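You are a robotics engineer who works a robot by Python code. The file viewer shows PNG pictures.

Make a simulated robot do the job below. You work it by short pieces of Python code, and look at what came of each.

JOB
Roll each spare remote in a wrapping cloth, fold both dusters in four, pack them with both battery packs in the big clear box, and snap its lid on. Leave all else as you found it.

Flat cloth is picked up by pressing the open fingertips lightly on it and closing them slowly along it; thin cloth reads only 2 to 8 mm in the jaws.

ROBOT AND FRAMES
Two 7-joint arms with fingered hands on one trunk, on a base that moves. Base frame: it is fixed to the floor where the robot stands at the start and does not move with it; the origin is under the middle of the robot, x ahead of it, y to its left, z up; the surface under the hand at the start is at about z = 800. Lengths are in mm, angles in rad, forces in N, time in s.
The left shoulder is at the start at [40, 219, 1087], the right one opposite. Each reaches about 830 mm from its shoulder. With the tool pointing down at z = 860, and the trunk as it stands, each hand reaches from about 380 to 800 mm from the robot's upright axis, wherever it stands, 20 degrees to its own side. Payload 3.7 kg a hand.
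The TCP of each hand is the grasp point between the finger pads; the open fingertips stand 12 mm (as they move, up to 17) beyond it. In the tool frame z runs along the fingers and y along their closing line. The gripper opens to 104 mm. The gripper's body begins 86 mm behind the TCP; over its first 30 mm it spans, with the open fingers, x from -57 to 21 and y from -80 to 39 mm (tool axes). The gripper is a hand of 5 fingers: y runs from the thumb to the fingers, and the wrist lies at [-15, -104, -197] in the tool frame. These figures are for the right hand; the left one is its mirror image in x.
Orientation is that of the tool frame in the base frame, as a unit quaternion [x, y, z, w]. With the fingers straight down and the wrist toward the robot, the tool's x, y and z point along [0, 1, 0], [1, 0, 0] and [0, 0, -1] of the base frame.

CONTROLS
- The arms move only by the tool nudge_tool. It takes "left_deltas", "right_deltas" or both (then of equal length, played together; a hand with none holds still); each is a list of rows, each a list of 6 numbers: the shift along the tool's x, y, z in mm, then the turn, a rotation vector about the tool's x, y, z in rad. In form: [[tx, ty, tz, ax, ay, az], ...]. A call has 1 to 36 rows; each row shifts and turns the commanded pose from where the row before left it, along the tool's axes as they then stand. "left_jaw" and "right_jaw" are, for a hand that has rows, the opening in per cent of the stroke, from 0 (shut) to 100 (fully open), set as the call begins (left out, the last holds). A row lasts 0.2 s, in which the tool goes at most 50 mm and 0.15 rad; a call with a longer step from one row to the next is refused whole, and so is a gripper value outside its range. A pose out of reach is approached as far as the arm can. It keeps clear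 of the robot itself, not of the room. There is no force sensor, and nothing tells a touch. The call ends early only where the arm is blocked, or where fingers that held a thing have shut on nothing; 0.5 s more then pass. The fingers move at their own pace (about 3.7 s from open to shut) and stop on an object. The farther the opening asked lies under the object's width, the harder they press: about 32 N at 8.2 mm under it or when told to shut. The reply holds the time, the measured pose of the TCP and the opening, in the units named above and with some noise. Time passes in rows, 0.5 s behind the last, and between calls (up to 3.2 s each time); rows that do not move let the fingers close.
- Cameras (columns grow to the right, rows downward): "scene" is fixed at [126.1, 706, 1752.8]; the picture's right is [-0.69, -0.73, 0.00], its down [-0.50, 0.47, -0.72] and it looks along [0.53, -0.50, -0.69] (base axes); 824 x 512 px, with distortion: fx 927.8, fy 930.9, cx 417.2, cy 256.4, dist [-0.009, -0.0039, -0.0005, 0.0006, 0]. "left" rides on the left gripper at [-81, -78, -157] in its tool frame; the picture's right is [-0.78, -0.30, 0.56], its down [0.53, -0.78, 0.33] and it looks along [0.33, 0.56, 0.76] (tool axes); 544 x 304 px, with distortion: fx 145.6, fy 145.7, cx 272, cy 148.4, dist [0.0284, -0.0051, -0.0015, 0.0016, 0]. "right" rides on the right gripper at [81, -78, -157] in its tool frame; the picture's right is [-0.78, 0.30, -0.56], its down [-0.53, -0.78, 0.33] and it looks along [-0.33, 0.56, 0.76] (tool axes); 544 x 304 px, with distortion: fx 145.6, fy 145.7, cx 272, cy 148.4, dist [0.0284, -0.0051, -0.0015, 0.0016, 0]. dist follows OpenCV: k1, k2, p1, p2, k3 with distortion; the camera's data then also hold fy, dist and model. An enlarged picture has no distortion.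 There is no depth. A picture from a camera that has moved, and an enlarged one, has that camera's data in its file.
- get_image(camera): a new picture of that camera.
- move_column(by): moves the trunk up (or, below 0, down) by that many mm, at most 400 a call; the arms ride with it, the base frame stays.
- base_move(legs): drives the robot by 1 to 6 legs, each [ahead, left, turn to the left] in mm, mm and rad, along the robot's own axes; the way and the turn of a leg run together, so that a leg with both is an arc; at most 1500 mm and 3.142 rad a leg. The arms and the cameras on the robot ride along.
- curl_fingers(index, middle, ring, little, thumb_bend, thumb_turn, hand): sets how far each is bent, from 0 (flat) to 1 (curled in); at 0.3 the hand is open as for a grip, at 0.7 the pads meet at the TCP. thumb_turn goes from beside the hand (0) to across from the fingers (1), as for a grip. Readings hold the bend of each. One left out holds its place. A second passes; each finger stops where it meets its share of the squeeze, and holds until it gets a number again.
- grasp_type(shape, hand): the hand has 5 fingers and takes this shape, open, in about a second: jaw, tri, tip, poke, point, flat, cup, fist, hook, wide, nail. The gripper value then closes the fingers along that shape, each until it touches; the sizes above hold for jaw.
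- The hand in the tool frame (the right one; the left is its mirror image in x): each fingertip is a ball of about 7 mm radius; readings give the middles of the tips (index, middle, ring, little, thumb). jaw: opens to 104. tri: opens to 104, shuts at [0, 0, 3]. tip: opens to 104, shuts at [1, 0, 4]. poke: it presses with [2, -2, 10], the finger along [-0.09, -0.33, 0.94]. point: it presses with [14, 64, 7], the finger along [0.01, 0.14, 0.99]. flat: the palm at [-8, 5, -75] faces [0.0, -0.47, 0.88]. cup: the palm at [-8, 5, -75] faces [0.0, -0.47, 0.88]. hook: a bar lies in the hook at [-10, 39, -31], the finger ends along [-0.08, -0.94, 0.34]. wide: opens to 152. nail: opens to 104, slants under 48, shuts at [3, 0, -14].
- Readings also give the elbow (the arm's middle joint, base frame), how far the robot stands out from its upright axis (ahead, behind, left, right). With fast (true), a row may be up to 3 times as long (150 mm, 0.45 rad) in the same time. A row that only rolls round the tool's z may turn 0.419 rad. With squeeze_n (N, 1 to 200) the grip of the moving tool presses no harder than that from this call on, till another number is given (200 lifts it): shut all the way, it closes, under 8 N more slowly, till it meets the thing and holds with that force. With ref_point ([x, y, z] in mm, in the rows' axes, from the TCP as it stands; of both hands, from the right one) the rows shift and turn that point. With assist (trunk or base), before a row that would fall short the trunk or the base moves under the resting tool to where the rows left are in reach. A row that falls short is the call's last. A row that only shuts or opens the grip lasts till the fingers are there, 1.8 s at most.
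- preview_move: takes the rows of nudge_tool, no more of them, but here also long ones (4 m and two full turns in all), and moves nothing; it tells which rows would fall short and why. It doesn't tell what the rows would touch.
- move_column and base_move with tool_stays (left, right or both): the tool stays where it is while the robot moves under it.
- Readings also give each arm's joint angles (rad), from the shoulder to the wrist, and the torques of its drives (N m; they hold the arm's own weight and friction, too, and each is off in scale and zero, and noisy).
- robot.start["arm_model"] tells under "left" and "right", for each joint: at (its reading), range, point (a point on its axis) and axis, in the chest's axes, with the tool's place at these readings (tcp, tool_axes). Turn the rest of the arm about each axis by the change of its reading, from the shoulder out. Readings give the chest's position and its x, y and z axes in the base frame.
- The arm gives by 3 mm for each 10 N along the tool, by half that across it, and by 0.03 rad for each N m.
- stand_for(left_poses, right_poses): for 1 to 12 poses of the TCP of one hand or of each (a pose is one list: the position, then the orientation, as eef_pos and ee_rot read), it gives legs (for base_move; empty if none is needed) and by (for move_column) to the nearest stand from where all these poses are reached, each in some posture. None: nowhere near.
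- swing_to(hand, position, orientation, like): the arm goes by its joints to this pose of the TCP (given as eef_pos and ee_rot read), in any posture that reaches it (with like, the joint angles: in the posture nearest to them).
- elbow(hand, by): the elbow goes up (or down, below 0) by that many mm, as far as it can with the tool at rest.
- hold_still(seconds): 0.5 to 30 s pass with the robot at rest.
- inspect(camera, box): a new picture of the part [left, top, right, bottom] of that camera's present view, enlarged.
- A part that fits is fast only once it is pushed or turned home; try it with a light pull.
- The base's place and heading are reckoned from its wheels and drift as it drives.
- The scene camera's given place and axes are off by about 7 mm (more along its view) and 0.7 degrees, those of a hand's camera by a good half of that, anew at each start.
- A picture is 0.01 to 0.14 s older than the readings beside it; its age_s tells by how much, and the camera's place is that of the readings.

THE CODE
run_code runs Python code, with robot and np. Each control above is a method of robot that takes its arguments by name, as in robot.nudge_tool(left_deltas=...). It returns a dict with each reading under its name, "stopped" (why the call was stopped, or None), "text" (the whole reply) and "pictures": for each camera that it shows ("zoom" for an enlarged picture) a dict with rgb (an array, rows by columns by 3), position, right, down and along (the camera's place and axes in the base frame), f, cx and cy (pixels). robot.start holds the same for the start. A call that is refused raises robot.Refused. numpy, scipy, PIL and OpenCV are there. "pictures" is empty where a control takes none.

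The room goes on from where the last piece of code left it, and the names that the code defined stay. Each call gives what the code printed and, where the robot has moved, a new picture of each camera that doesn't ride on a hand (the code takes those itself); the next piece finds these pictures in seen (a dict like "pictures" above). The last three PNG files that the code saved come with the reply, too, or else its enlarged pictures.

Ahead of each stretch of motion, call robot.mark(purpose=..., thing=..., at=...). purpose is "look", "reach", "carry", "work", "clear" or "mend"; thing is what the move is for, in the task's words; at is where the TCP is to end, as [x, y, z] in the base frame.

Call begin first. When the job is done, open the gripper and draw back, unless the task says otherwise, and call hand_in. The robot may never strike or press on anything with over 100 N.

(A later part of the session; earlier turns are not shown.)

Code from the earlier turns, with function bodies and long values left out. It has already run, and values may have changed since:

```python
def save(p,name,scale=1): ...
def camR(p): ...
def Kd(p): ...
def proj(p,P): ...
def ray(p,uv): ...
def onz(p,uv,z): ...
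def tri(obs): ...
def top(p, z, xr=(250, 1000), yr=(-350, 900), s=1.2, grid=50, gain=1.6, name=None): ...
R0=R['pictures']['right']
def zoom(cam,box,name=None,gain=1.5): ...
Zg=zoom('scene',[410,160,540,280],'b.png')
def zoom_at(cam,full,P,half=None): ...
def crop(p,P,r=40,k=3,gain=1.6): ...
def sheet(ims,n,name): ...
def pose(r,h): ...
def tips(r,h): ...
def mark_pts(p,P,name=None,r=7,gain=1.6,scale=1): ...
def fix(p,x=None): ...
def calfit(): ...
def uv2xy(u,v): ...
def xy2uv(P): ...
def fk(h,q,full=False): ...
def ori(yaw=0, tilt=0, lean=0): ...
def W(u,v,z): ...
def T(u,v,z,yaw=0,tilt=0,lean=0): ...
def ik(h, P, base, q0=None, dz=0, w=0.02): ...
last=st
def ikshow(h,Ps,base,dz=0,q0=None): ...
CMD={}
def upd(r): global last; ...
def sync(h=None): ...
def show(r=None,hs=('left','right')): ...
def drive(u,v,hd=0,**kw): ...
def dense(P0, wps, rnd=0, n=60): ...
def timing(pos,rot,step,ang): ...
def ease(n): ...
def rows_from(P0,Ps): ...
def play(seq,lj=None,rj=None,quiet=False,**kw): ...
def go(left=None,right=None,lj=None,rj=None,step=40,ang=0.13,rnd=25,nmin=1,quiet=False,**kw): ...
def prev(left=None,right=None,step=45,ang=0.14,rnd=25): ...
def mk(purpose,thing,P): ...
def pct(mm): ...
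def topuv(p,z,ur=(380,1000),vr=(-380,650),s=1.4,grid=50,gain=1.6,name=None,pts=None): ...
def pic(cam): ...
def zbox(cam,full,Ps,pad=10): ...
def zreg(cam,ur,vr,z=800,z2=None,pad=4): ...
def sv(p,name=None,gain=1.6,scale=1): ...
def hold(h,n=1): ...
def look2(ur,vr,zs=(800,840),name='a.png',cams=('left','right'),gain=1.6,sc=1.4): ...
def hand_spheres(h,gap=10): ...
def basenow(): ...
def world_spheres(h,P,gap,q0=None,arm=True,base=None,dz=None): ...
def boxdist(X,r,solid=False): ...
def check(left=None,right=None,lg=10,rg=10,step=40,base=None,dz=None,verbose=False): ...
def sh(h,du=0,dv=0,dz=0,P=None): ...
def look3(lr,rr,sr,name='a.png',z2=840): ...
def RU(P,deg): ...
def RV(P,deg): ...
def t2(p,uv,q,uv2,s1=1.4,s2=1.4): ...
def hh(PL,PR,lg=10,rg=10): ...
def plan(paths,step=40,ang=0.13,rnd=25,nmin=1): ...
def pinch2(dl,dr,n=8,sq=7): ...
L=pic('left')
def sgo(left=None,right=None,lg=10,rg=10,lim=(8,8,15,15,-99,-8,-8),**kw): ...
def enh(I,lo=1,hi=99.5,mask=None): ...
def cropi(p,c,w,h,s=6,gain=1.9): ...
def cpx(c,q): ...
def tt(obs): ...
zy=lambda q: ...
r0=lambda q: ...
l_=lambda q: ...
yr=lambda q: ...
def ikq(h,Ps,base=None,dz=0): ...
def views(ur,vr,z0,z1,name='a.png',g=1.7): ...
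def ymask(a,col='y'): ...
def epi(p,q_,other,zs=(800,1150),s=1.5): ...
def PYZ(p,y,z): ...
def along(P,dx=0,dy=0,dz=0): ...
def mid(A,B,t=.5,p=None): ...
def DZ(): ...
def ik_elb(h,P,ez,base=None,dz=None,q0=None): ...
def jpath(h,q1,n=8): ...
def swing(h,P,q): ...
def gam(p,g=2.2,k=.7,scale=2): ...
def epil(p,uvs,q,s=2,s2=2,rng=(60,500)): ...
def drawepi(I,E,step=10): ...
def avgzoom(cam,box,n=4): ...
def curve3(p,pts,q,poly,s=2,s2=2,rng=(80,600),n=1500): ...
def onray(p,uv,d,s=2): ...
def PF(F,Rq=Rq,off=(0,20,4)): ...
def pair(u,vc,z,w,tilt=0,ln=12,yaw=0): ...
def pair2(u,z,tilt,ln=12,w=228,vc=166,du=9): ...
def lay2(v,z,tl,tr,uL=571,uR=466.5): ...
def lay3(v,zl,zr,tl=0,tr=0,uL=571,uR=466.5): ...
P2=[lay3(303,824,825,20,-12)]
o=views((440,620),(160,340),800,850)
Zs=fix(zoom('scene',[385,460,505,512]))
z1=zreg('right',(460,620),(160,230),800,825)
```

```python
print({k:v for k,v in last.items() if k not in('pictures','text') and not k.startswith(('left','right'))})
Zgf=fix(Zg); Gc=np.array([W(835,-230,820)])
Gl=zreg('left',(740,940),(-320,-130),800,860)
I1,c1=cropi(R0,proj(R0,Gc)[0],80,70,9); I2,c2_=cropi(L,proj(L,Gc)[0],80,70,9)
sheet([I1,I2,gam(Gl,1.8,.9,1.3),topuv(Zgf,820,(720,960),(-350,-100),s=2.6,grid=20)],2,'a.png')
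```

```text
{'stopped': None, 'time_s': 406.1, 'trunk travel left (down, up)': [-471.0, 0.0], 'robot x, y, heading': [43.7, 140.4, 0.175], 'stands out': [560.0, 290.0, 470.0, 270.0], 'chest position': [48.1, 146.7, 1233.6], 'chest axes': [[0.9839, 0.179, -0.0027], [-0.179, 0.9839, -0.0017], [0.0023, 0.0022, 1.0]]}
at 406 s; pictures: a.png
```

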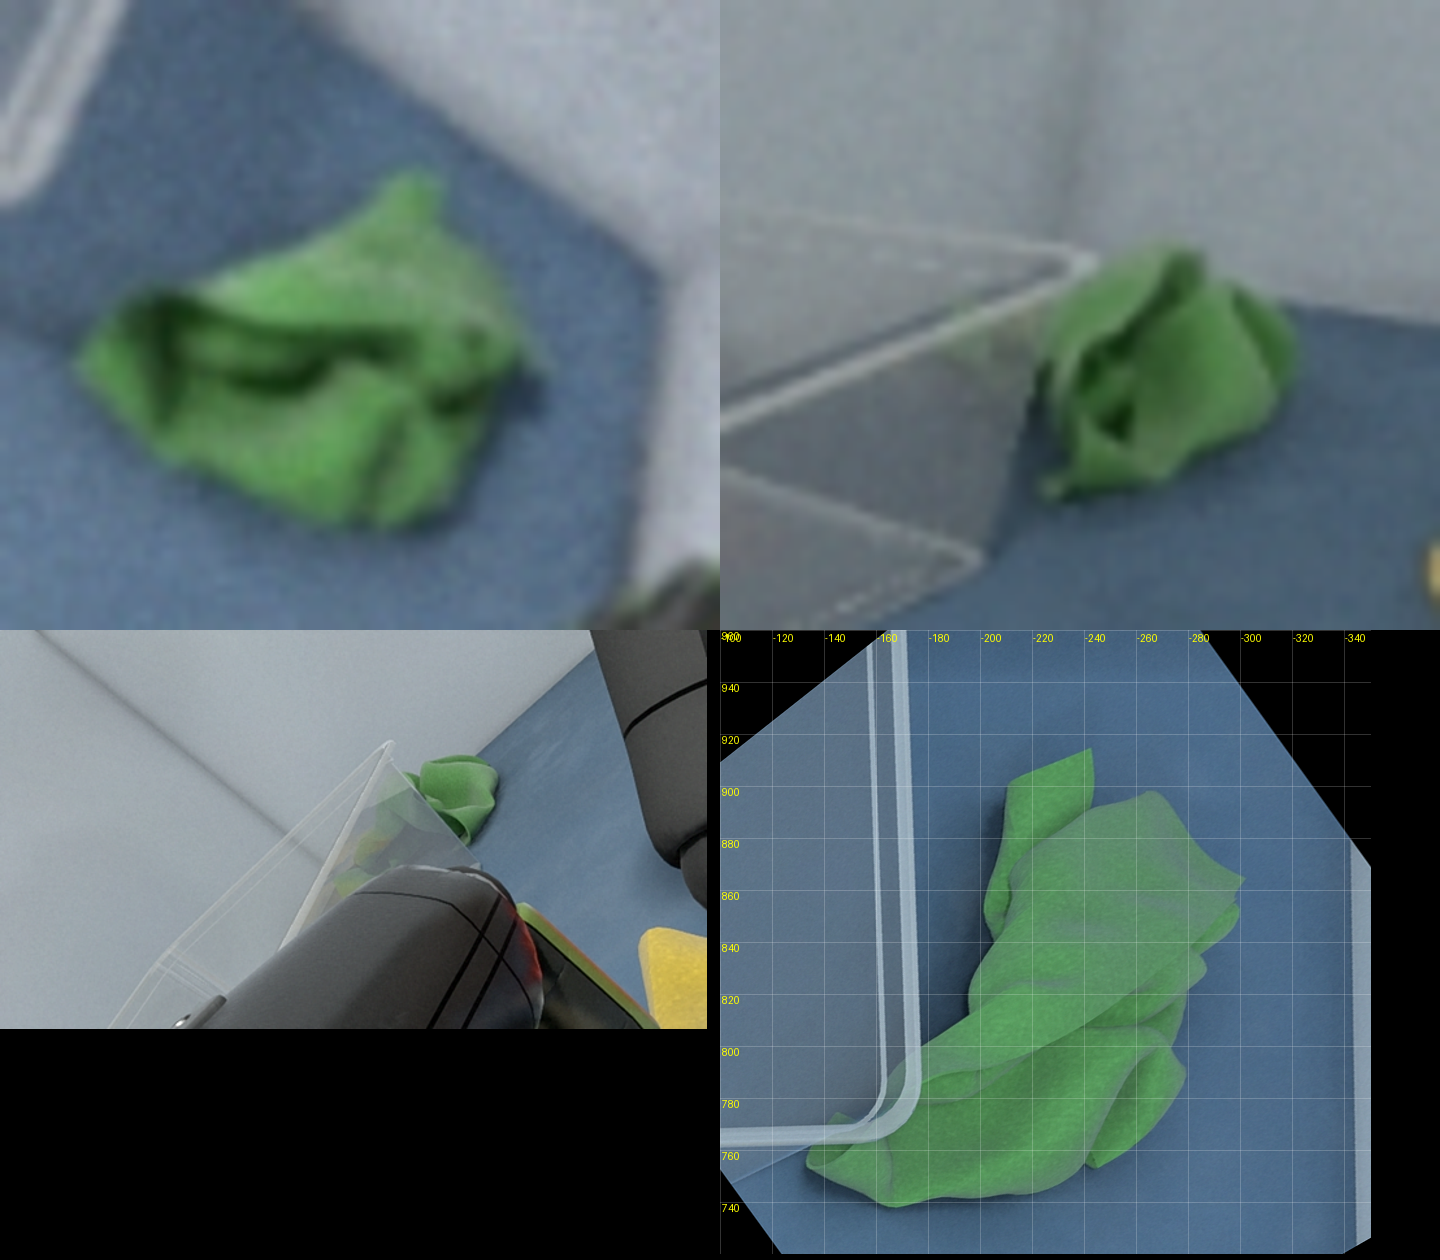

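```python
for P in (T(850,-280,835,-35,0),T(850,-280,835,-35,30),T(850,-280,835,-35,50),T(895,-232,825,-10,40),T(765,-250,820,-10,20)):
    for base in ((67,130,0),(107,130,0),(107,100,0),(107,130,10)):
        for dz in (146,0):
            q,e,J=ik('right',P,base,[.9,.4,-.6,1.2,.5,-1,.5],dz); print(xy2uv(P[0]).round(0),base,dz,'err %.0f'%e,q.round(2),J[3].round(0))
r=robot.stand_for(right_poses=[list(map(float,np.r_[P[0],P[1].as_quat()])) for P in [T(850,-280,835,-35,30)]]); print(r['text'][:300])
```

```text
[ 850. -280.  835.] (67, 130, 0) 146 err 67 [ 1.18  0.25 -0.74  0.13  0.34 -0.55  0.75] [ 400. -156. 1128.]
[ 850. -280.  835.] (67, 130, 0) 0 err 40 [ 1.41  0.26 -0.79  0.13  0.46 -0.81  0.59] [ 416. -159. 1053.]
[ 850. -280.  835.] (107, 130, 0) 146 err 36 [ 1.18  0.27 -0.89  0.13  0.52 -0.61  0.71] [ 440. -159. 1128.]
[ 850. -280.  835.] (107, 130, 0) 0 err 11 [ 1.41  0.26 -0.51  0.13  0.24 -0.91  0.53] [ 456. -162. 1057.]
[ 850. -280.  835.] (107, 100, 0) 146 err 31 [ 1.19  0.23 -0.99  0.13  0.57 -0.64  0.77] [ 443. -176. 1128.]
[ 850. -280.  835.] (107, 100, 0) 0 err 7 [ 1.42  0.22 -0.56  0.13  0.25 -0.95  0.58] [ 459. -178. 1058.]
[ 850. -280.  835.] (107, 130, 10) 146 err 10 [ 1.14  0.43 -0.31  0.13  0.12 -0.69  0.59] [ 475. -157. 1128.]
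[ 850. -280.  835.] (107, 130, 10) 0 err 0 [ 1.19  0.61 -0.57  0.62  0.39 -1.17  0.62] [ 465. -206. 1005.]
[ 850. -280.  835.] (67, 130, 0) 146 err 36 [ 1.05  0.19 -0.43  0.13 -1.   -0.38  1.69] [ 389. -140. 1094.]
[ 850. -280.  835.] (67, 130, 0) 0 err 0 [ 1.17  0.33 -0.78  0.49 -0.18 -0.71  1.15] [ 395. -178.  982.]
[ 850. -280.  835.] (107, 130, 0) 146 err 3 [ 1.05  0.2  -0.87  0.13 -0.61 -0.45  1.74] [ 427. -139. 1088.]
[ 850. -280.  835.] (107, 130, 0) 0 err 0 [ 0.96  0.45 -0.62  0.93 -0.2  -0.91  1.06] [ 396. -217.  934.]
[ 850. -280.  835.] (107, 100, 0) 146 err 0 [ 1.03  0.21 -1.06  0.25 -0.4  -0.57  1.72] [ 423. -169. 1081.]
[ 850. -280.  835.] (107, 100, 0) 0 err 0 [ 0.96  0.41 -0.64  0.97 -0.22 -0.98  1.1 ] [ 399. -236.  931.]
[ 850. -280.  835.] (107, 130, 10) 146 err 0 [ 0.73  0.55 -0.6   0.74 -0.43 -0.7   1.48] [ 406. -200. 1039.]
[ 850. -280.  835.] (107, 130, 10) 0 err 0 [ 0.75  0.68 -0.43  1.18 -0.15 -1.01  1.06] [ 401. -238.  915.]
[ 850. -280.  835.] (67, 130, 0) 146 err 45 [ 0.96  0.16 -0.34  0.13 -1.82 -0.54  2.37] [ 376. -134. 1069.]
[ 850. -280.  835.] (67, 130, 0) 0 err 0 [ 1.07  0.37 -1.01  0.57 -0.7  -0.75  1.82] [ 378. -187.  951.]
[ 850. -280.  835.] (107, 130, 0) 146 err 15 [ 0.93  0.17 -0.7   0.13 -1.49 -0.65  2.42] [ 409. -132. 1057.]
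[ 850. -280.  835.] (107, 130, 0) 0 err 0 [ 0.86  0.48 -0.77  0.96 -0.71 -0.85  1.6 ] [ 376. -223.  911.]
[ 850. -280.  835.] (107, 100, 0) 146 err 12 [ 0.94  0.14 -0.95  0.13 -1.23 -0.71  2.38] [ 410. -146. 1056.]
[ 850. -280.  835.] (107, 100, 0) 0 err 0 [ 0.87  0.44 -0.81  0.99 -0.7  -0.92  1.59] [ 380. -243.  909.]
[ 850. -280.  835.] (107, 130, 10) 146 err 0 [ 0.81  0.52 -1.17  0.53 -0.79 -0.87  2.28] [ 418. -183. 1043.]
[ 850. -280.  835.] (107, 130, 10) 0 err 0 [ 0.63  0.69 -0.54  1.2  -0.67 -0.92  1.53] [ 379. -242.  895.]
[ 895. -232.  825.] (67, 130, 0) 146 err 64 [ 1.01  0.16  0.2   0.13 -0.13  0.17  0.02] [ 383. -145. 1083.]
[ 895. -232.  825.] (67, 130, 0) 0 err 8 [ 1.21  0.21 -0.25  0.13 -0.23  0.01  0.54] [ 406. -151.  995.]
[ 895. -232.  825.] (107, 130, 0) 146 err 30 [ 0.97  0.18  0.07  0.13 -0.06  0.21  0.09] [ 417. -148. 1074.]
[ 895. -232.  825.] (107, 130, 0) 0 err 0 [ 0.91  0.36 -0.38  0.75 -0.02 -0.3   0.55] [ 396. -195.  918.]
[ 895. -232.  825.] (107, 100, 0) 146 err 26 [ 1.02  0.2  -1.34  0.13 -1.42 -0.29  2.84] [ 419. -165. 1073.]
[ 895. -232.  825.] (107, 100, 0) 0 err 0 [ 0.89  0.32 -0.37  0.81 -0.14 -0.35  0.64] [ 395. -211.  910.]
[ 895. -232.  825.] (107, 130, 10) 146 err 2 [ 0.9   0.38 -0.23  0.13  0.32  0.27  0.14] [ 447. -147. 1065.]
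[ 895. -232.  825.] (107, 130, 10) 0 err 0 [ 0.68  0.58 -0.23  1.04  0.01 -0.41  0.6 ] [ 396. -216.  892.]
[ 765. -250.  820.] (67, 130, 0) 146 err 0 [ 0.74  0.49 -0.58  0.81  0.34 -0.44  0.47] [ 313. -229. 1035.]
[ 765. -250.  820.] (67, 130, 0) 0 err 0 [ 0.83  0.64 -0.53  1.2   0.44 -0.85  0.45] [ 312. -270.  923.]
[ 765. -250.  820.] (107, 130, 0) 146 err 0 [ 0.57  0.57 -0.5   1.09  0.26 -0.54  0.56] [ 310. -253. 1014.]
[ 765. -250.  820.] (107, 130, 0) 0 err 0 [ 0.69  0.72 -0.48  1.42  0.42 -0.92  0.53] [ 317. -293.  911.]
[ 765. -250.  820.] (107, 100, 0) 146 err 0 [ 0.55  0.52 -0.49  1.14  0.16 -0.6   0.62] [ 310. -270. 1005.]
[ 765. -250.  820.] (107, 100, 0) 0 err 0 [ 0.69  0.68 -0.49  1.46  0.35 -0.97  0.58] [ 323. -311.  903.]
[ 765. -250.  820.] (107, 130, 10) 146 err 0 [ 0.3   0.73 -0.26  1.27  0.24 -0.58  0.65] [ 311. -269. 1011.]
[ 765. -250.  820.] (107, 130, 10) 0 err 0 [ 0.4   0.94 -0.24  1.58  0.45 -0.92  0.63] [ 321. -312.  918.]
legs: [[150.0, 0.0, 0.0]]
by: -100.0
at 406 s; pictures: scene
```

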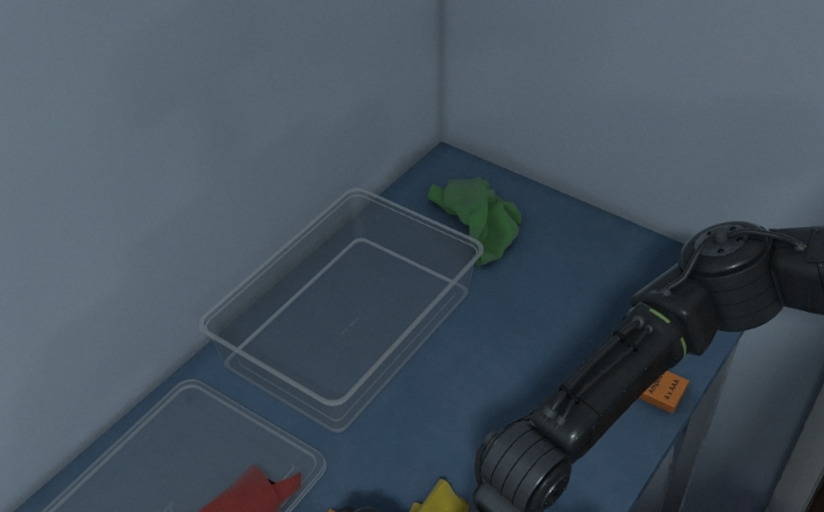

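```python
mk('clear','yellow duster',sh('left',0,0,60))
play({'left':[sh('left',0,1.0*k,1.5*k) for k in range(1,5)],'right':[sh('right',0,1.0*k,1.5*k) for k in range(1,5)]},lj=pct(26),rj=pct(26),quiet=True)
Lw=[sh('left',3,8,50),T(590,335,930,-60,10),T(570,330,950,-30,15,15),RU(T(560,310,960,0),-60)]
Rw=[sh('right',0,8,50),T(520,200,920,50,0),T(640,20,950,5,5),T(680,-150,950,-15,20)]
check(left=Lw,right=Rw,lg=26,rg=26); ikq('right',Rw,dz=DZ()); ikq('left',Lw,dz=DZ())
```

```text
min: hands 22 box 69 wallR -1 wallB 258 table 63 ikL -0 ikR -0 rows [3, 21, 23, 23, 0, 9, 2] of 24
[466. 315. 881.] err 0.0 [1.2, -0.12, -1.59, 1.31, 1.16, -1.06, -0.11] elb [ 401.  -32. 1122.] wr [ 458.  254. 1096.]
[520. 200. 920.] err 0.0 [1.08, 0.32, -1.36, 1.74, 0.81, -1.11, 0.53] elb [ 381. -170. 1092.] wr [ 464.  110. 1117.]
[640.  20. 950.] err 0.0 [1.06, 0.57, -1.18, 1.71, 0.56, -1.28, 0.98] elb [ 354. -244. 1104.] wr [ 521.   -6. 1137.]
[ 680. -150.  950.] err 0.0 [0.92, 0.84, -1.11, 1.71, 0.23, -1.13, 1.24] elb [ 293. -312. 1104.] wr [ 516. -122. 1100.]
[574. 316. 880.] err 0.0 [0.88, 0.72, -1.0, 1.11, 2.11, -1.25, -1.55] elb [ 308.  546. 1084.] wr [ 589.  482. 1030.]
[590. 335. 930.] err 0.0 [0.9, 0.94, -1.02, 1.58, 1.69, -0.87, -0.7] elb [ 273.  595. 1118.] wr [ 534.  461. 1106.]
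[570. 330. 950.] err 0.0 [0.43, 0.81, -0.6, 2.11, 0.44, -1.07, 0.31] elb [ 217.  572. 1035.] wr [ 421.  374. 1111.]
[560. 310. 960.] err 0.0 [0.17, 0.57, -0.05, 1.76, 1.39, -0.99, 0.41] elb [173. 521. 975.] wr [ 456.  488. 1046.]
at 407 s; pictures: scene
```

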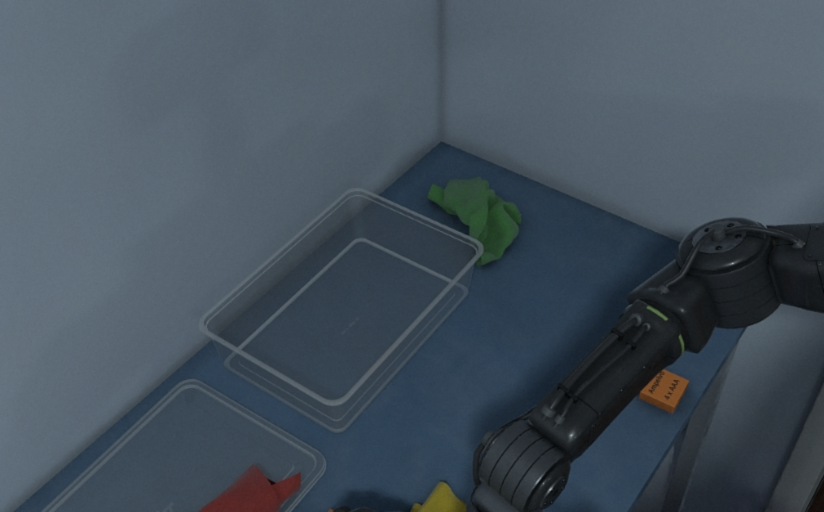

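```python
PLr=RU(T(560,320,960,0),-58)
Lw=[sh('left',3,8,50),mid(sh('left',3,8,50),PLr,.5,(575,330,930)),PLr]
Rw=[sh('right',0,8,50),T(500,250,915,65,-3),T(560,140,935,35,0)]
sgo(left=Lw,right=Rw,lg=26,rg=26,lim=(12,8,25,15,8,-8,-8))
PG=T(715,-185,935,-15,20)
q,e,J=ik_elb('right',PG,1020,q0=[.6,.5,-.5,1.4,.3,-1,.7]); print(e,q.round(2),J[3].round(0)); jpath('right',q)
Yl=zreg('left',(440,620),(160,350),800,830); gam(Yl,1.7,.9,2).save('a.png')
```

```text
min: hands 27 box 120 wallR 109 wallB 324 table 62 ikL -0 ikR -0 rows [5, 0, 15, 7, 0, 14, 9] of 16
t 411.1 stopped None
  left [560.1 319.7 960.2] err [ 0.1 -0.3  0.2] [-0.2 -0.3  0.1] gap 27.0 elb [ 215.  639. 1148.] q [0.86, 1.18, -1.28, 1.79, 2.22, -0.24, 0.13]
  right [559.7 140.7 934.3] err [-0.3  0.7 -0.7] [-0.1 -0.5  0. ] gap 25.5 elb [ 381. -207. 1119.] q [1.16, 0.46, -1.39, 1.8, 0.77, -1.15, 0.76]
5.0096810208598265e-09 [ 0.61  0.56 -0.47  1.51  0.12 -1.04  0.73] [ 280. -249. 1020.]
[557. 134. 937.] elb [ 378. -213. 1119.] wr [ 477.   63. 1134.]
[594. 119. 950.] elb [ 368. -217. 1102.] wr [ 495.   45. 1136.]
[630.  93. 959.] elb [ 356. -222. 1086.] wr [ 512.   21. 1135.]
[662.  54. 964.] elb [ 343. -227. 1070.] wr [ 527.   -7. 1131.]
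[688.   6. 963.] elb [ 329. -232. 1056.] wr [ 539.  -39. 1124.]
[707. -52. 958.] elb [ 314. -238. 1043.] wr [ 548.  -75. 1113.]
[ 716. -116.  948.] elb [ 298. -243. 1031.] wr [ 552. -115. 1100.]
[ 715. -185.  935.] elb [ 280. -249. 1020.] wr [ 551. -157. 1085.]
at 411 s; pictures: scene, a.png
```

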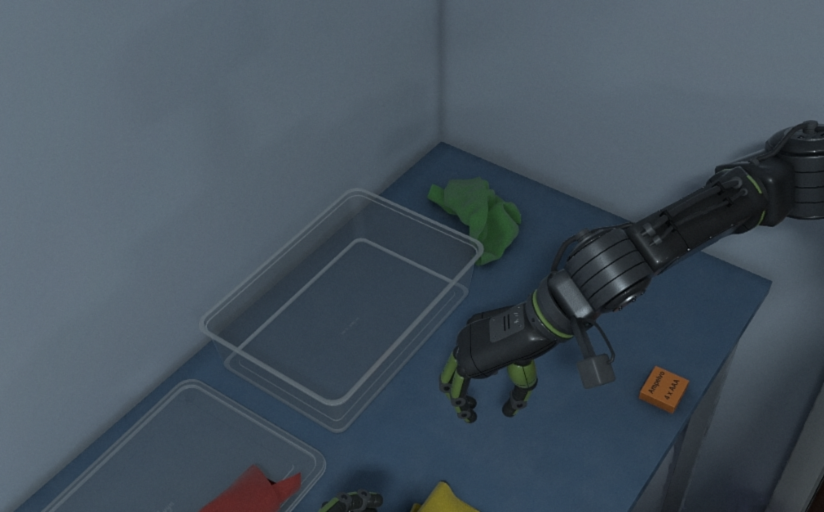

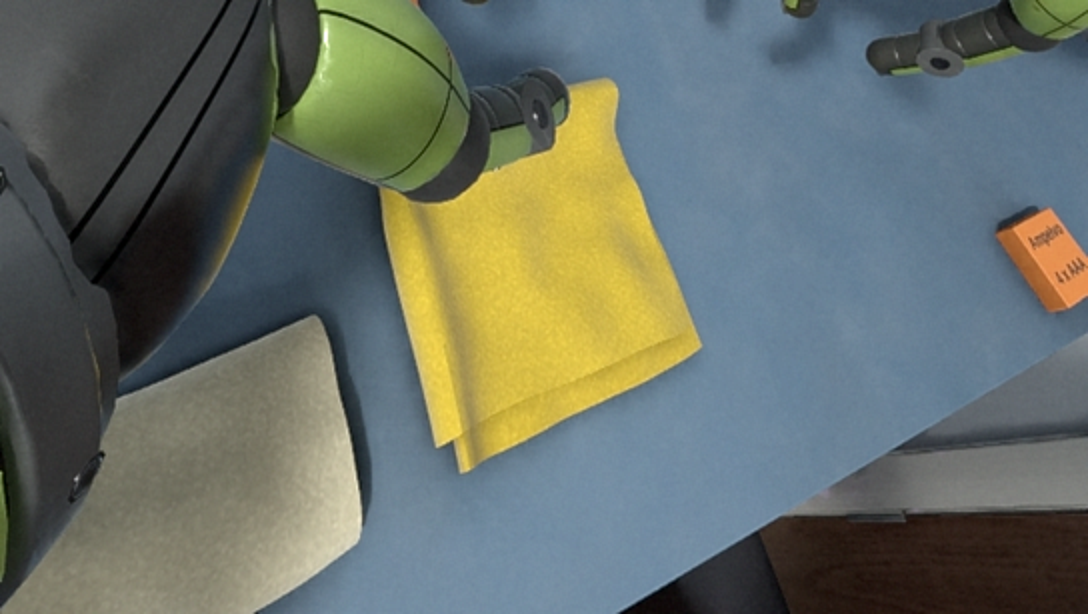

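```python
mk('reach','green duster',PG)
swing('right',PG,q)
Gr=zreg('right',(740,930),(-310,-130),800,850); Gl=zreg('left',(740,930),(-310,-130),800,850)
sheet([gam(Gr,1.9,.9,2),gam(Gl,1.9,.9,2)],1,'a.png'); print(xy2uv(Gr['position']),xy2uv(Gl['position']))
topuv(Yl,812,(440,620),(150,350),s=3,grid=20,name='b.png')
```

```text
t 413.4 stopped None
  right [ 715.6 -185.8  935. ] err [0. 0. 0.] [0. 0. 0.] gap 25.5 elb [ 278. -247. 1017.] q [0.59, 0.56, -0.44, 1.53, 0.13, -1.05, 0.7]
[ 614.14461967  -74.78118831 1055.9       ] [ 482.06980128  409.71393276 1111.6       ]
at 413 s; pictures: scene, a.png, b.png
```

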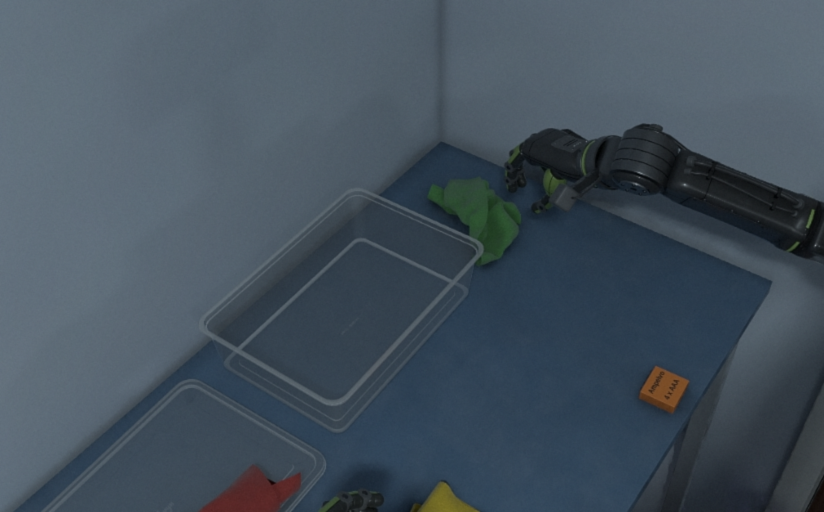

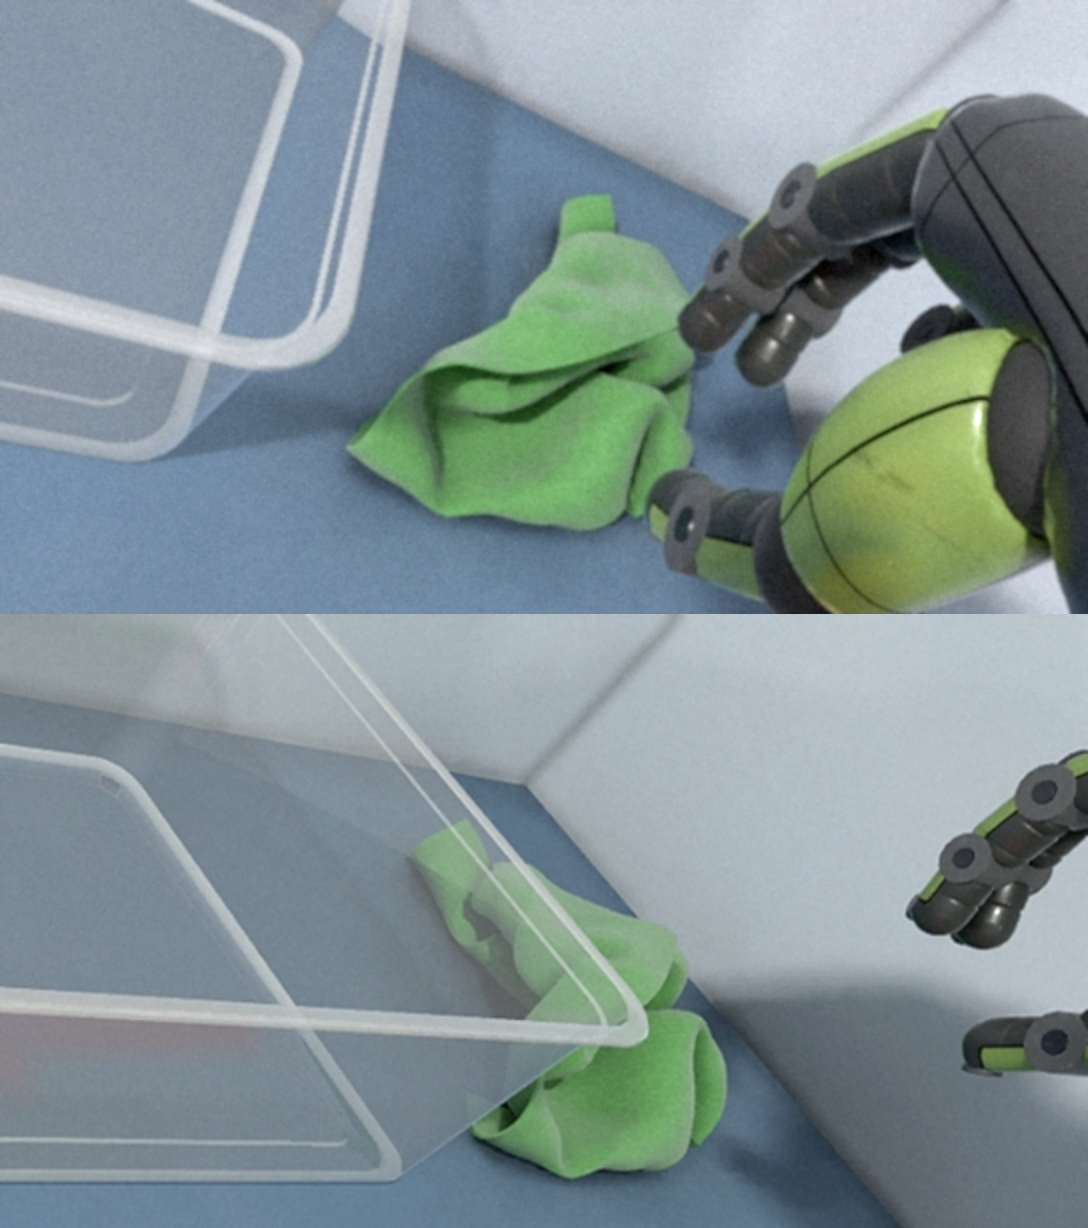

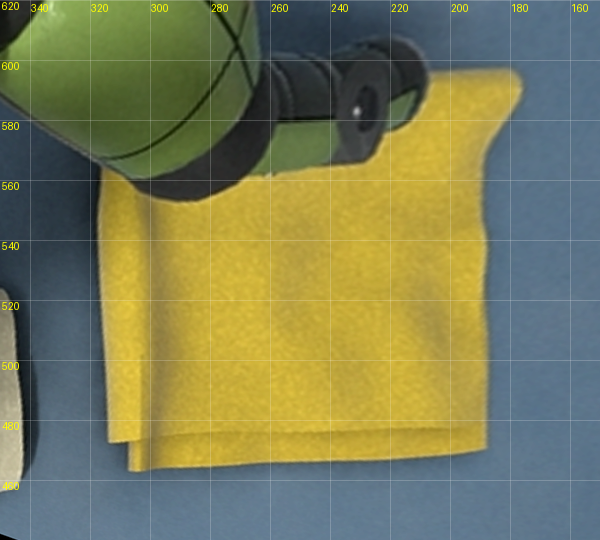

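```python
zg=lambda q:(Zgf,np.array(q)/1.5); gr=lambda q:(Gr,np.array(q)/2); gl=lambda q:(Gl,np.array((q[0],q[1]-614))/2)
print('G1',tt([zg((345,155)),gr((610,195)),gl((466,820))]),tt([zg((313,243)),gr((563,203)),gl((411,857))]))
print('G2',tt([zg((650,106)),gl((677,935))]))
print('G3',tt([zg((910,405)),gl((700,1143))]),tt([zg((893,412)),gr((637,517)),gl((692,1140))]),tt([zg((910,405)),gr((640,516))]))
print('G4',tt([zg((595,612)),gl((468,1094))]),tt([zg((635,676)),gr((348,448)),gl((472,1128))]))
print('nearpt',tt([zg((780,625)),gr((443,515)),gl((570,1177))]),'ridge top',tt([zg((795,283)),gr((650,402)),gl((695,1025))]))
print('arch',tt([zg((640,505)),gr((425,378))]))
a=proj(pic('right'),np.array([W(765,-240,815)]))[0]; b=proj(pic('left'),np.array([W(765,-220,815)]))[0]
G3r=avgzoom('right',[int(a[0]-55),int(a[1]-32),int(a[0]+35),int(a[1]+20)],3); G3l=avgzoom('left',[int(b[0]-20),int(b[1]-14),int(b[0]+20),int(b[1]+10)],3)
sheet([gam(G3r,1.9,.9,2),gam(G3l,1.9,.9,2)],1,'a.png')
```

```text
G1 ([906.0, -237.0, 825.0], [3.8, 3.6, 7.2]) ([904.0, -222.0, 808.0], [3.9, 5.2, 9.0])
G2 ([844.0, -290.0, 832.0], [11.4, 11.4])
G3 ([758.0, -262.0, 803.0], [4.0, 4.0]) ([761.0, -259.0, 803.0], [3.9, 1.6, 5.1]) ([761.0, -259.0, 806.0], [0.3, 0.3])
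G4 ([784.0, -167.0, 795.0], [3.5, 3.5]) ([764.0, -149.0, 800.0], [1.7, 0.9, 2.6])
nearpt ([746.0, -184.0, 799.0], [2.0, 2.7, 4.7]) ridge top ([785.0, -245.0, 838.0], [3.0, 4.4, 6.2])
arch ([768.0, -154.0, 847.0], [2.0, 2.0])
at 413 s; pictures: a.png
```

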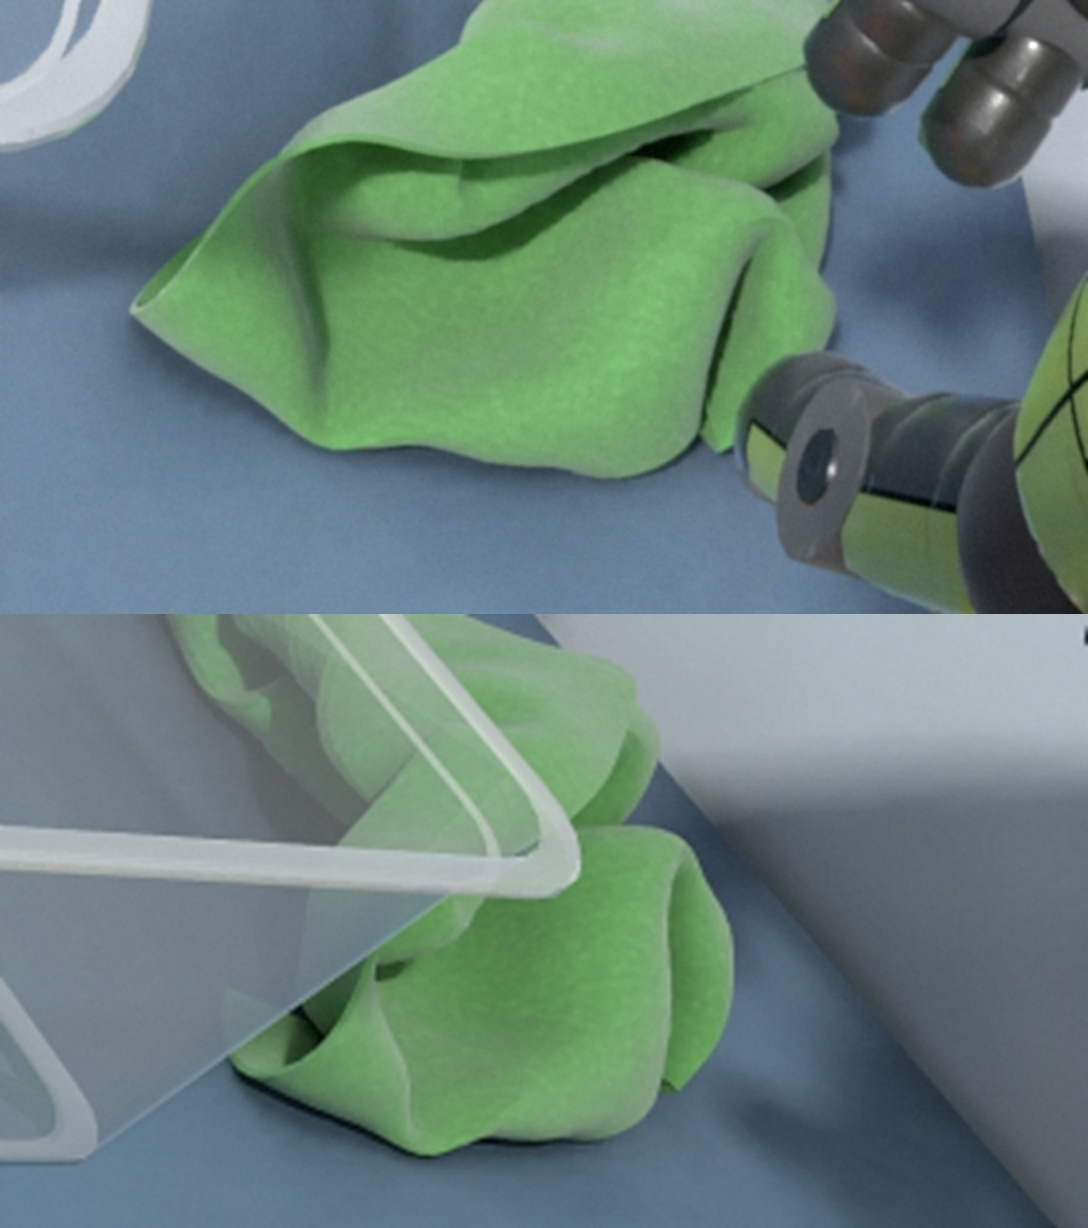

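```python
curve3(G3r,[(835,310),(820,270),(790,215)],Zgf,[(910,405),(910,360),(895,310),(855,268),(800,268)],2,1.5)
for tl in (8,12,16):
    PGa=T(781,-270,815+tl*0.35,-20,tl); Rw=[T(765,-258,885,-20,tl+3),PGa]
    check(right=Rw,rg=36,lg=26); ikq('right',Rw,dz=DZ()); prev(right=Rw)
tp=np.array([PGa[0]+PGa[1].apply(t) for t in ([8,25,4],[-9,25,4],[0,-25,3])])
sheet([mark_pts(G3r,tp,scale=2,gain=1.9),mark_pts(Zgf,tp)],1,'a.png')
```

```text
(835, 310) [ 785. -274.  824.] res 0.1 [860. 273.]
(820, 270) [ 812. -291.  800.] res 0.2 [800. 268.]
(790, 215) [ 786. -246.  847.] res 6.0 [800. 268.]
min: hands 384 box 67 wallR 38 wallB 148 table 39 ikL -0 ikR -0 rows [0, 5, 5, 5, 5, 0, 5] of 6
[ 765. -258.  885.] err 0.0 [0.84, 0.46, -0.45, 0.92, 0.26, -0.87, 0.51] elb [ 335. -223. 1055.] wr [ 628. -224. 1059.]
[ 781. -270.  818.] err 0.3 [1.1, 0.27, -0.4, 0.13, 0.32, -0.46, 0.25] elb [ 391. -167. 1111.] wr [ 653. -239.  999.]
5 rows: every row is in reach
right fingertips at the last pose, as now bent (base frame): [[837.0, -124.0, 817.0], [834.0, -142.0, 817.0], [796.0, -152.0, 872.0], [792.0, -162.0, 878.0], [795.0, -126.0, 812.0]]
min: hands 383 box 62 wallR 39 wallB 151 table 38 ikL -0 ikR -0 rows [0, 5, 5, 5, 5, 0, 5] of 6
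[ 765. -258.  885.] err 0.0 [0.79, 0.48, -0.45, 0.98, 0.2, -0.82, 0.58] elb [ 324. -228. 1045.] wr [ 617. -220. 1048.]
[ 781. -270.  819.] err 0.0 [0.94, 0.35, -0.47, 0.45, 0.26, -0.53, 0.44] elb [ 363. -189. 1071.] wr [ 641. -235.  990.]
5 rows: every row is in reach
right fingertips at the last pose, as now bent (base frame): [[837.0, -124.0, 819.0], [834.0, -142.0, 819.0], [793.0, -151.0, 873.0], [788.0, -161.0, 878.0], [796.0, -126.0, 812.0]]
min: hands 382 box 58 wallR 40 wallB 152 table 36 ikL -0 ikR -0 rows [0, 5, 5, 5, 5, 0, 4] of 6
[ 765. -258.  885.] err 0.0 [0.74, 0.49, -0.45, 1.03, 0.13, -0.77, 0.65] elb [ 314. -231. 1036.] wr [ 607. -216. 1037.]
[ 781. -270.  821.] err 0.0 [0.87, 0.38, -0.48, 0.57, 0.16, -0.51, 0.57] elb [ 348. -197. 1055.] wr [ 630. -231.  981.]
5 rows: every row is in reach
right fingertips at the last pose, as now bent (base frame): [[837.0, -124.0, 822.0], [834.0, -142.0, 822.0], [789.0, -150.0, 873.0], [784.0, -161.0, 878.0], [796.0, -126.0, 812.0]]
at 413 s; pictures: scene, a.png
```

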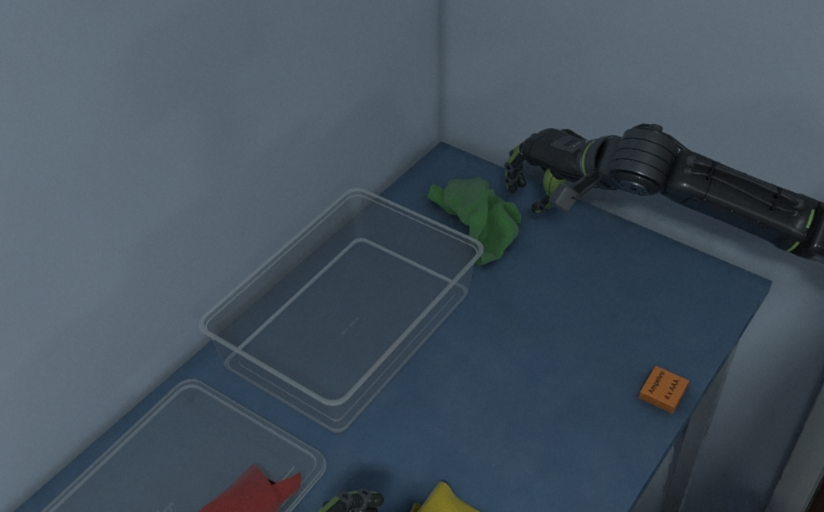

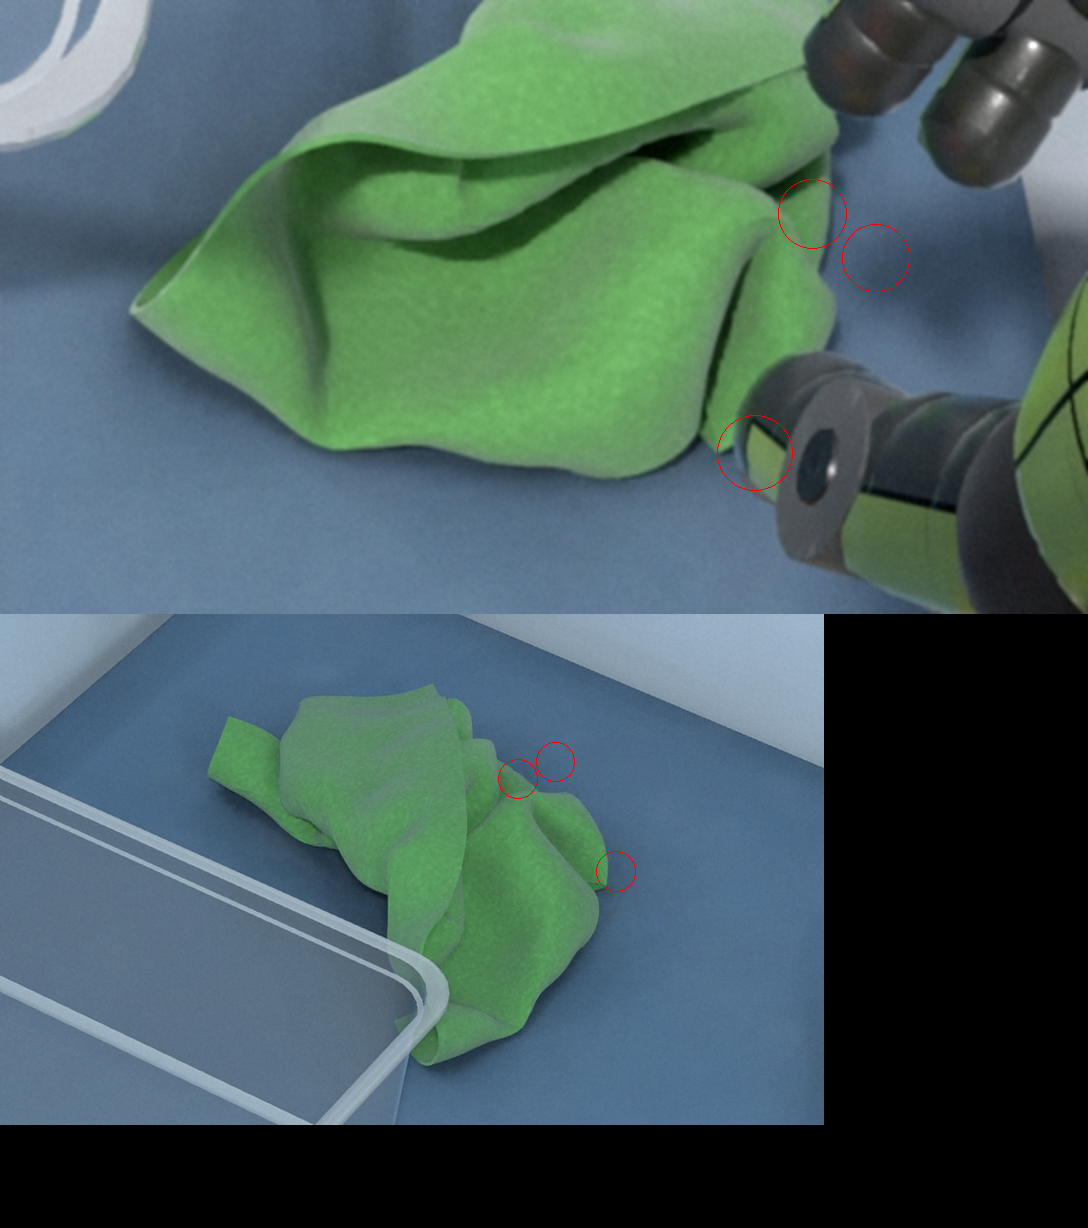

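```python
PGa=T(782,-267,819.5,-20,14)
mk('reach','green duster',PGa)
sgo(right=[T(775,-262,880,-20,16),PGa],rj=pct(32),rg=34,lg=26,step=22,lim=(12,8,25,15,8,-8,-8))
z1=zreg('right',(740,830),(-300,-200),800,850)
pinch2(None,(0,0,0),n=6,sq=7)
z2=zreg('right',(740,830),(-300,-200),800,850); z3=zreg('left',(740,830),(-300,-200),800,850); z4=zreg('scene',(740,930),(-310,-130),800,850)
sheet([gam(z1,1.8,.9,1.4),gam(z2,1.8,.9,1.4),gam(z3,1.8,.9,1.4),gam(z4,1.7,.9,.92)],2,'a.png')
```

```text
min: hands 383 box 58 wallR 43 wallB 151 table 37 ikL -0 ikR -0 rows [0, 5, 5, 5, 5, 0, 3] of 6
t 416.0 stopped None
  right [ 781.8 -266.4  819.8] err [-0.2  0.6  0.3] [-0.  -0.  -0.3] gap 30.3 elb [ 350. -196. 1056.] q [0.87, 0.39, -0.47, 0.59, 0.21, -0.55, 0.51]
t 419.3 stopped None
  right [ 781.9 -266.   819.7] err [-0.1  1.   0.2] [-0.  -0.  -0.3] gap 0.0 elb [ 350. -196. 1056.] q [0.87, 0.39, -0.47, 0.58, 0.21, -0.55, 0.51]
right sep [12.9 15.5] [[7.7, 1.4, 4.7], [-9.1, 4.0, 5.4], [-0.4, -11.5, 3.9]]
at 419 s; pictures: scene, a.png
```

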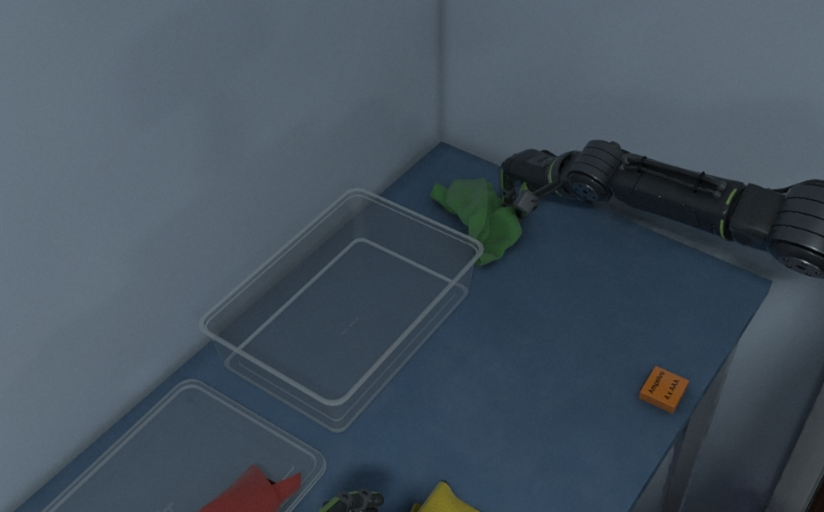

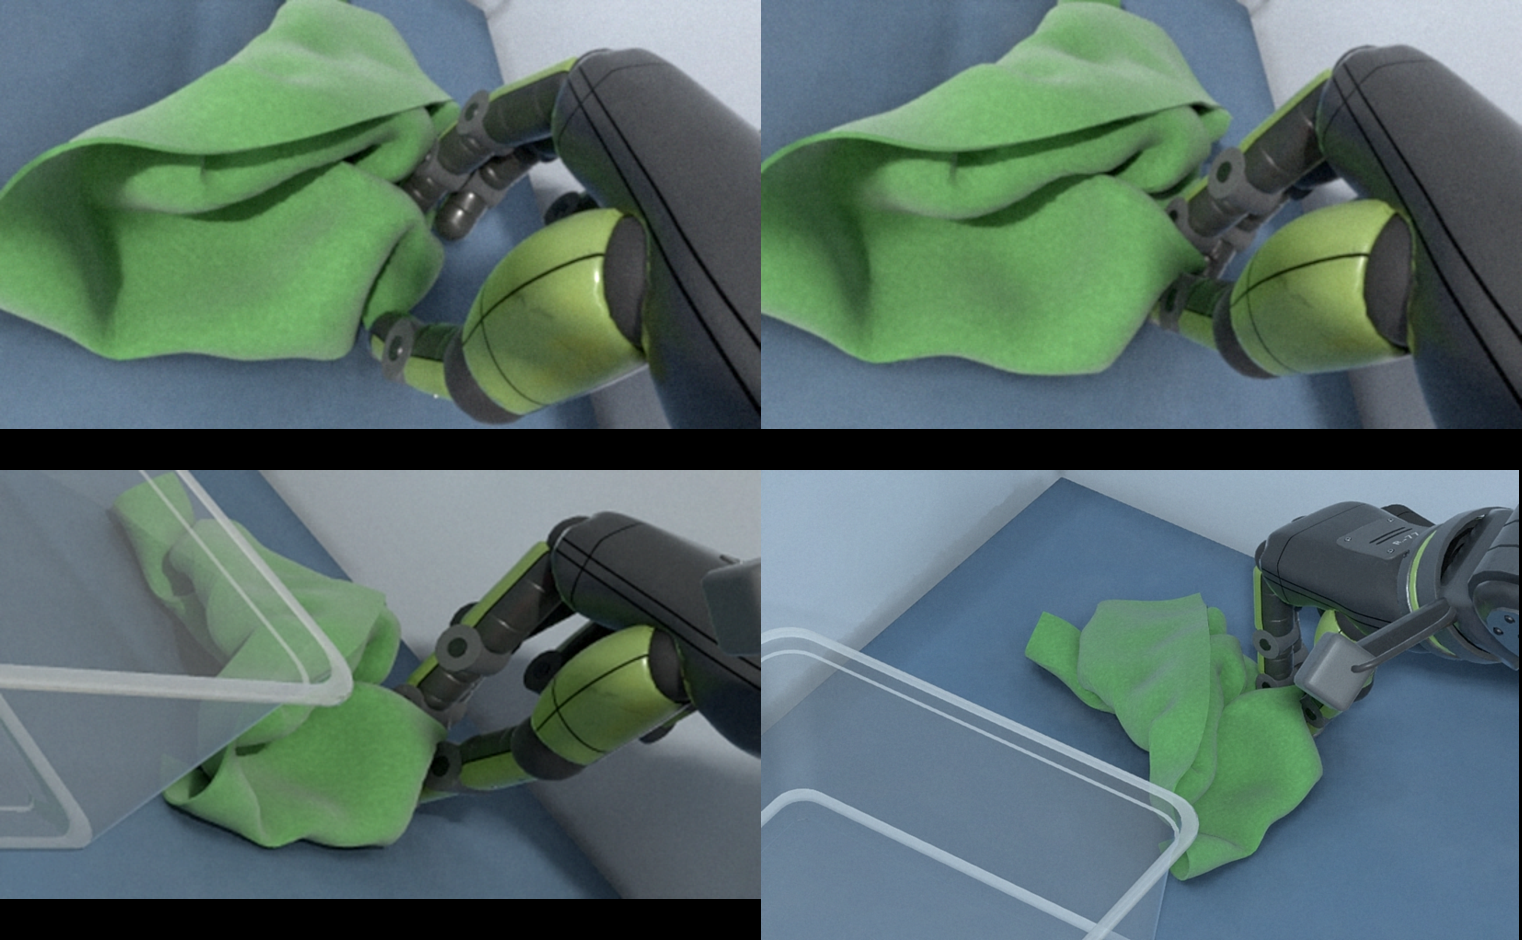

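```python
Ph=T(575,70,1140,0,20)
Rw=[T(765,-240,900,-22,22),T(690,-165,1060,-25,35),T(620,-40,1135,-15,32),Ph]
Lw=[mid(CMD['left'],RU(T(555,310,950,0),-65),t) for t in (.25,.5,.75,1)]
check(right=Rw,lg=26,verbose=True); ikq('right',Rw,dz=DZ())
```

```text
[[443.  70.  51. 162.  55.  -0.  -0.]
 [428.  94.  62. 171.  83.  -0.  -0.]
 [411. 100.  76. 182. 116.  -0.  -0.]
 [395.  99.  90. 197. 146.  -0.  -0.]
 [381. 106.  88. 213. 148.  -0.  -0.]
 [369. 121.  88. 229. 148.  -0.  -0.]
 [361. 145.  90. 245. 148.  -0.  -0.]
 [354. 171.  95. 262. 148.  -0.  -0.]
 [344. 180. 103. 278. 148.  -0.  -0.]
 [337. 180. 114. 295. 148.  -0.  -0.]
 [329. 180. 128. 311. 148.  -0.  -0.]
 [310. 180. 146. 327. 148.  -0.  -0.]
 [291. 180. 167. 341. 148.  -0.  -0.]
 [274. 180. 189. 355. 148.  -0.  -0.]
 [262. 180. 208. 365. 148.  -0.  -0.]
 [257. 180. 218. 366. 148.  -0.  -0.]]
min: hands 257 box 70 wallR 51 wallB 162 table 55 ikL -0 ikR -0 rows [15, 0, 0, 0, 0, 0, 1] of 16
[ 765. -240.  900.] err 0.0 [0.7, 0.44, -0.39, 1.13, -0.02, -0.83, 0.72] elb [ 310. -217. 1023.] wr [ 601. -190. 1044.]
[ 690. -165. 1060.] err 0.0 [0.59, 0.43, -0.37, 1.84, -0.26, -1.33, 0.77] elb [ 288. -213. 1002.] wr [ 504.  -95. 1162.]
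[ 620.  -40. 1135.] err 0.0 [0.74, 0.26, -0.5, 2.13, -0.22, -1.74, 0.63] elb [ 331. -160. 1018.] wr [ 430.   -5. 1247.]
[ 575.   70. 1140.] err 0.0 [0.86, 0.04, -0.56, 2.1, -0.04, -1.97, 0.54] elb [ 360.  -90. 1039.] wr [ 409.   55. 1290.]
at 419 s; pictures: none, as the robot has not moved
```

```python
Ph=T(570,60,1140,0,20)
Rw=[T(755,-250,900,-22,22),T(660,-200,1060,-25,35),T(595,-70,1135,-15,30),Ph]
mk('carry','green duster',Ph)
sgo(right=Rw,lg=26,step=30,lim=(12,8,25,15,8,-8,-8))
o=views((470,670),(-50,170),800,1150,g=1.9)
print(np.array(last['right_fingertips'])[[0,1,4]])
```

```text
min: hands 266 box 72 wallR 49 wallB 165 table 55 ikL -0 ikR -0 rows [15, 0, 0, 0, 0, 0, 1] of 16
t 424.6 stopped None
  right [ 569.6   60.7 1140. ] err [-0.4  0.7  0. ] [-0.1 -0.1 -0.2] gap 0.0 elb [ 372. -134. 1059.] q [0.93, 0.2, -0.64, 2.17, 0.13, -1.99, 0.71]
[[  7.7   1.4   4.7]
 [ -8.3   4.    3.9]
 [  0.4 -12.    4. ]]
at 427 s; pictures: scene, a.png
```

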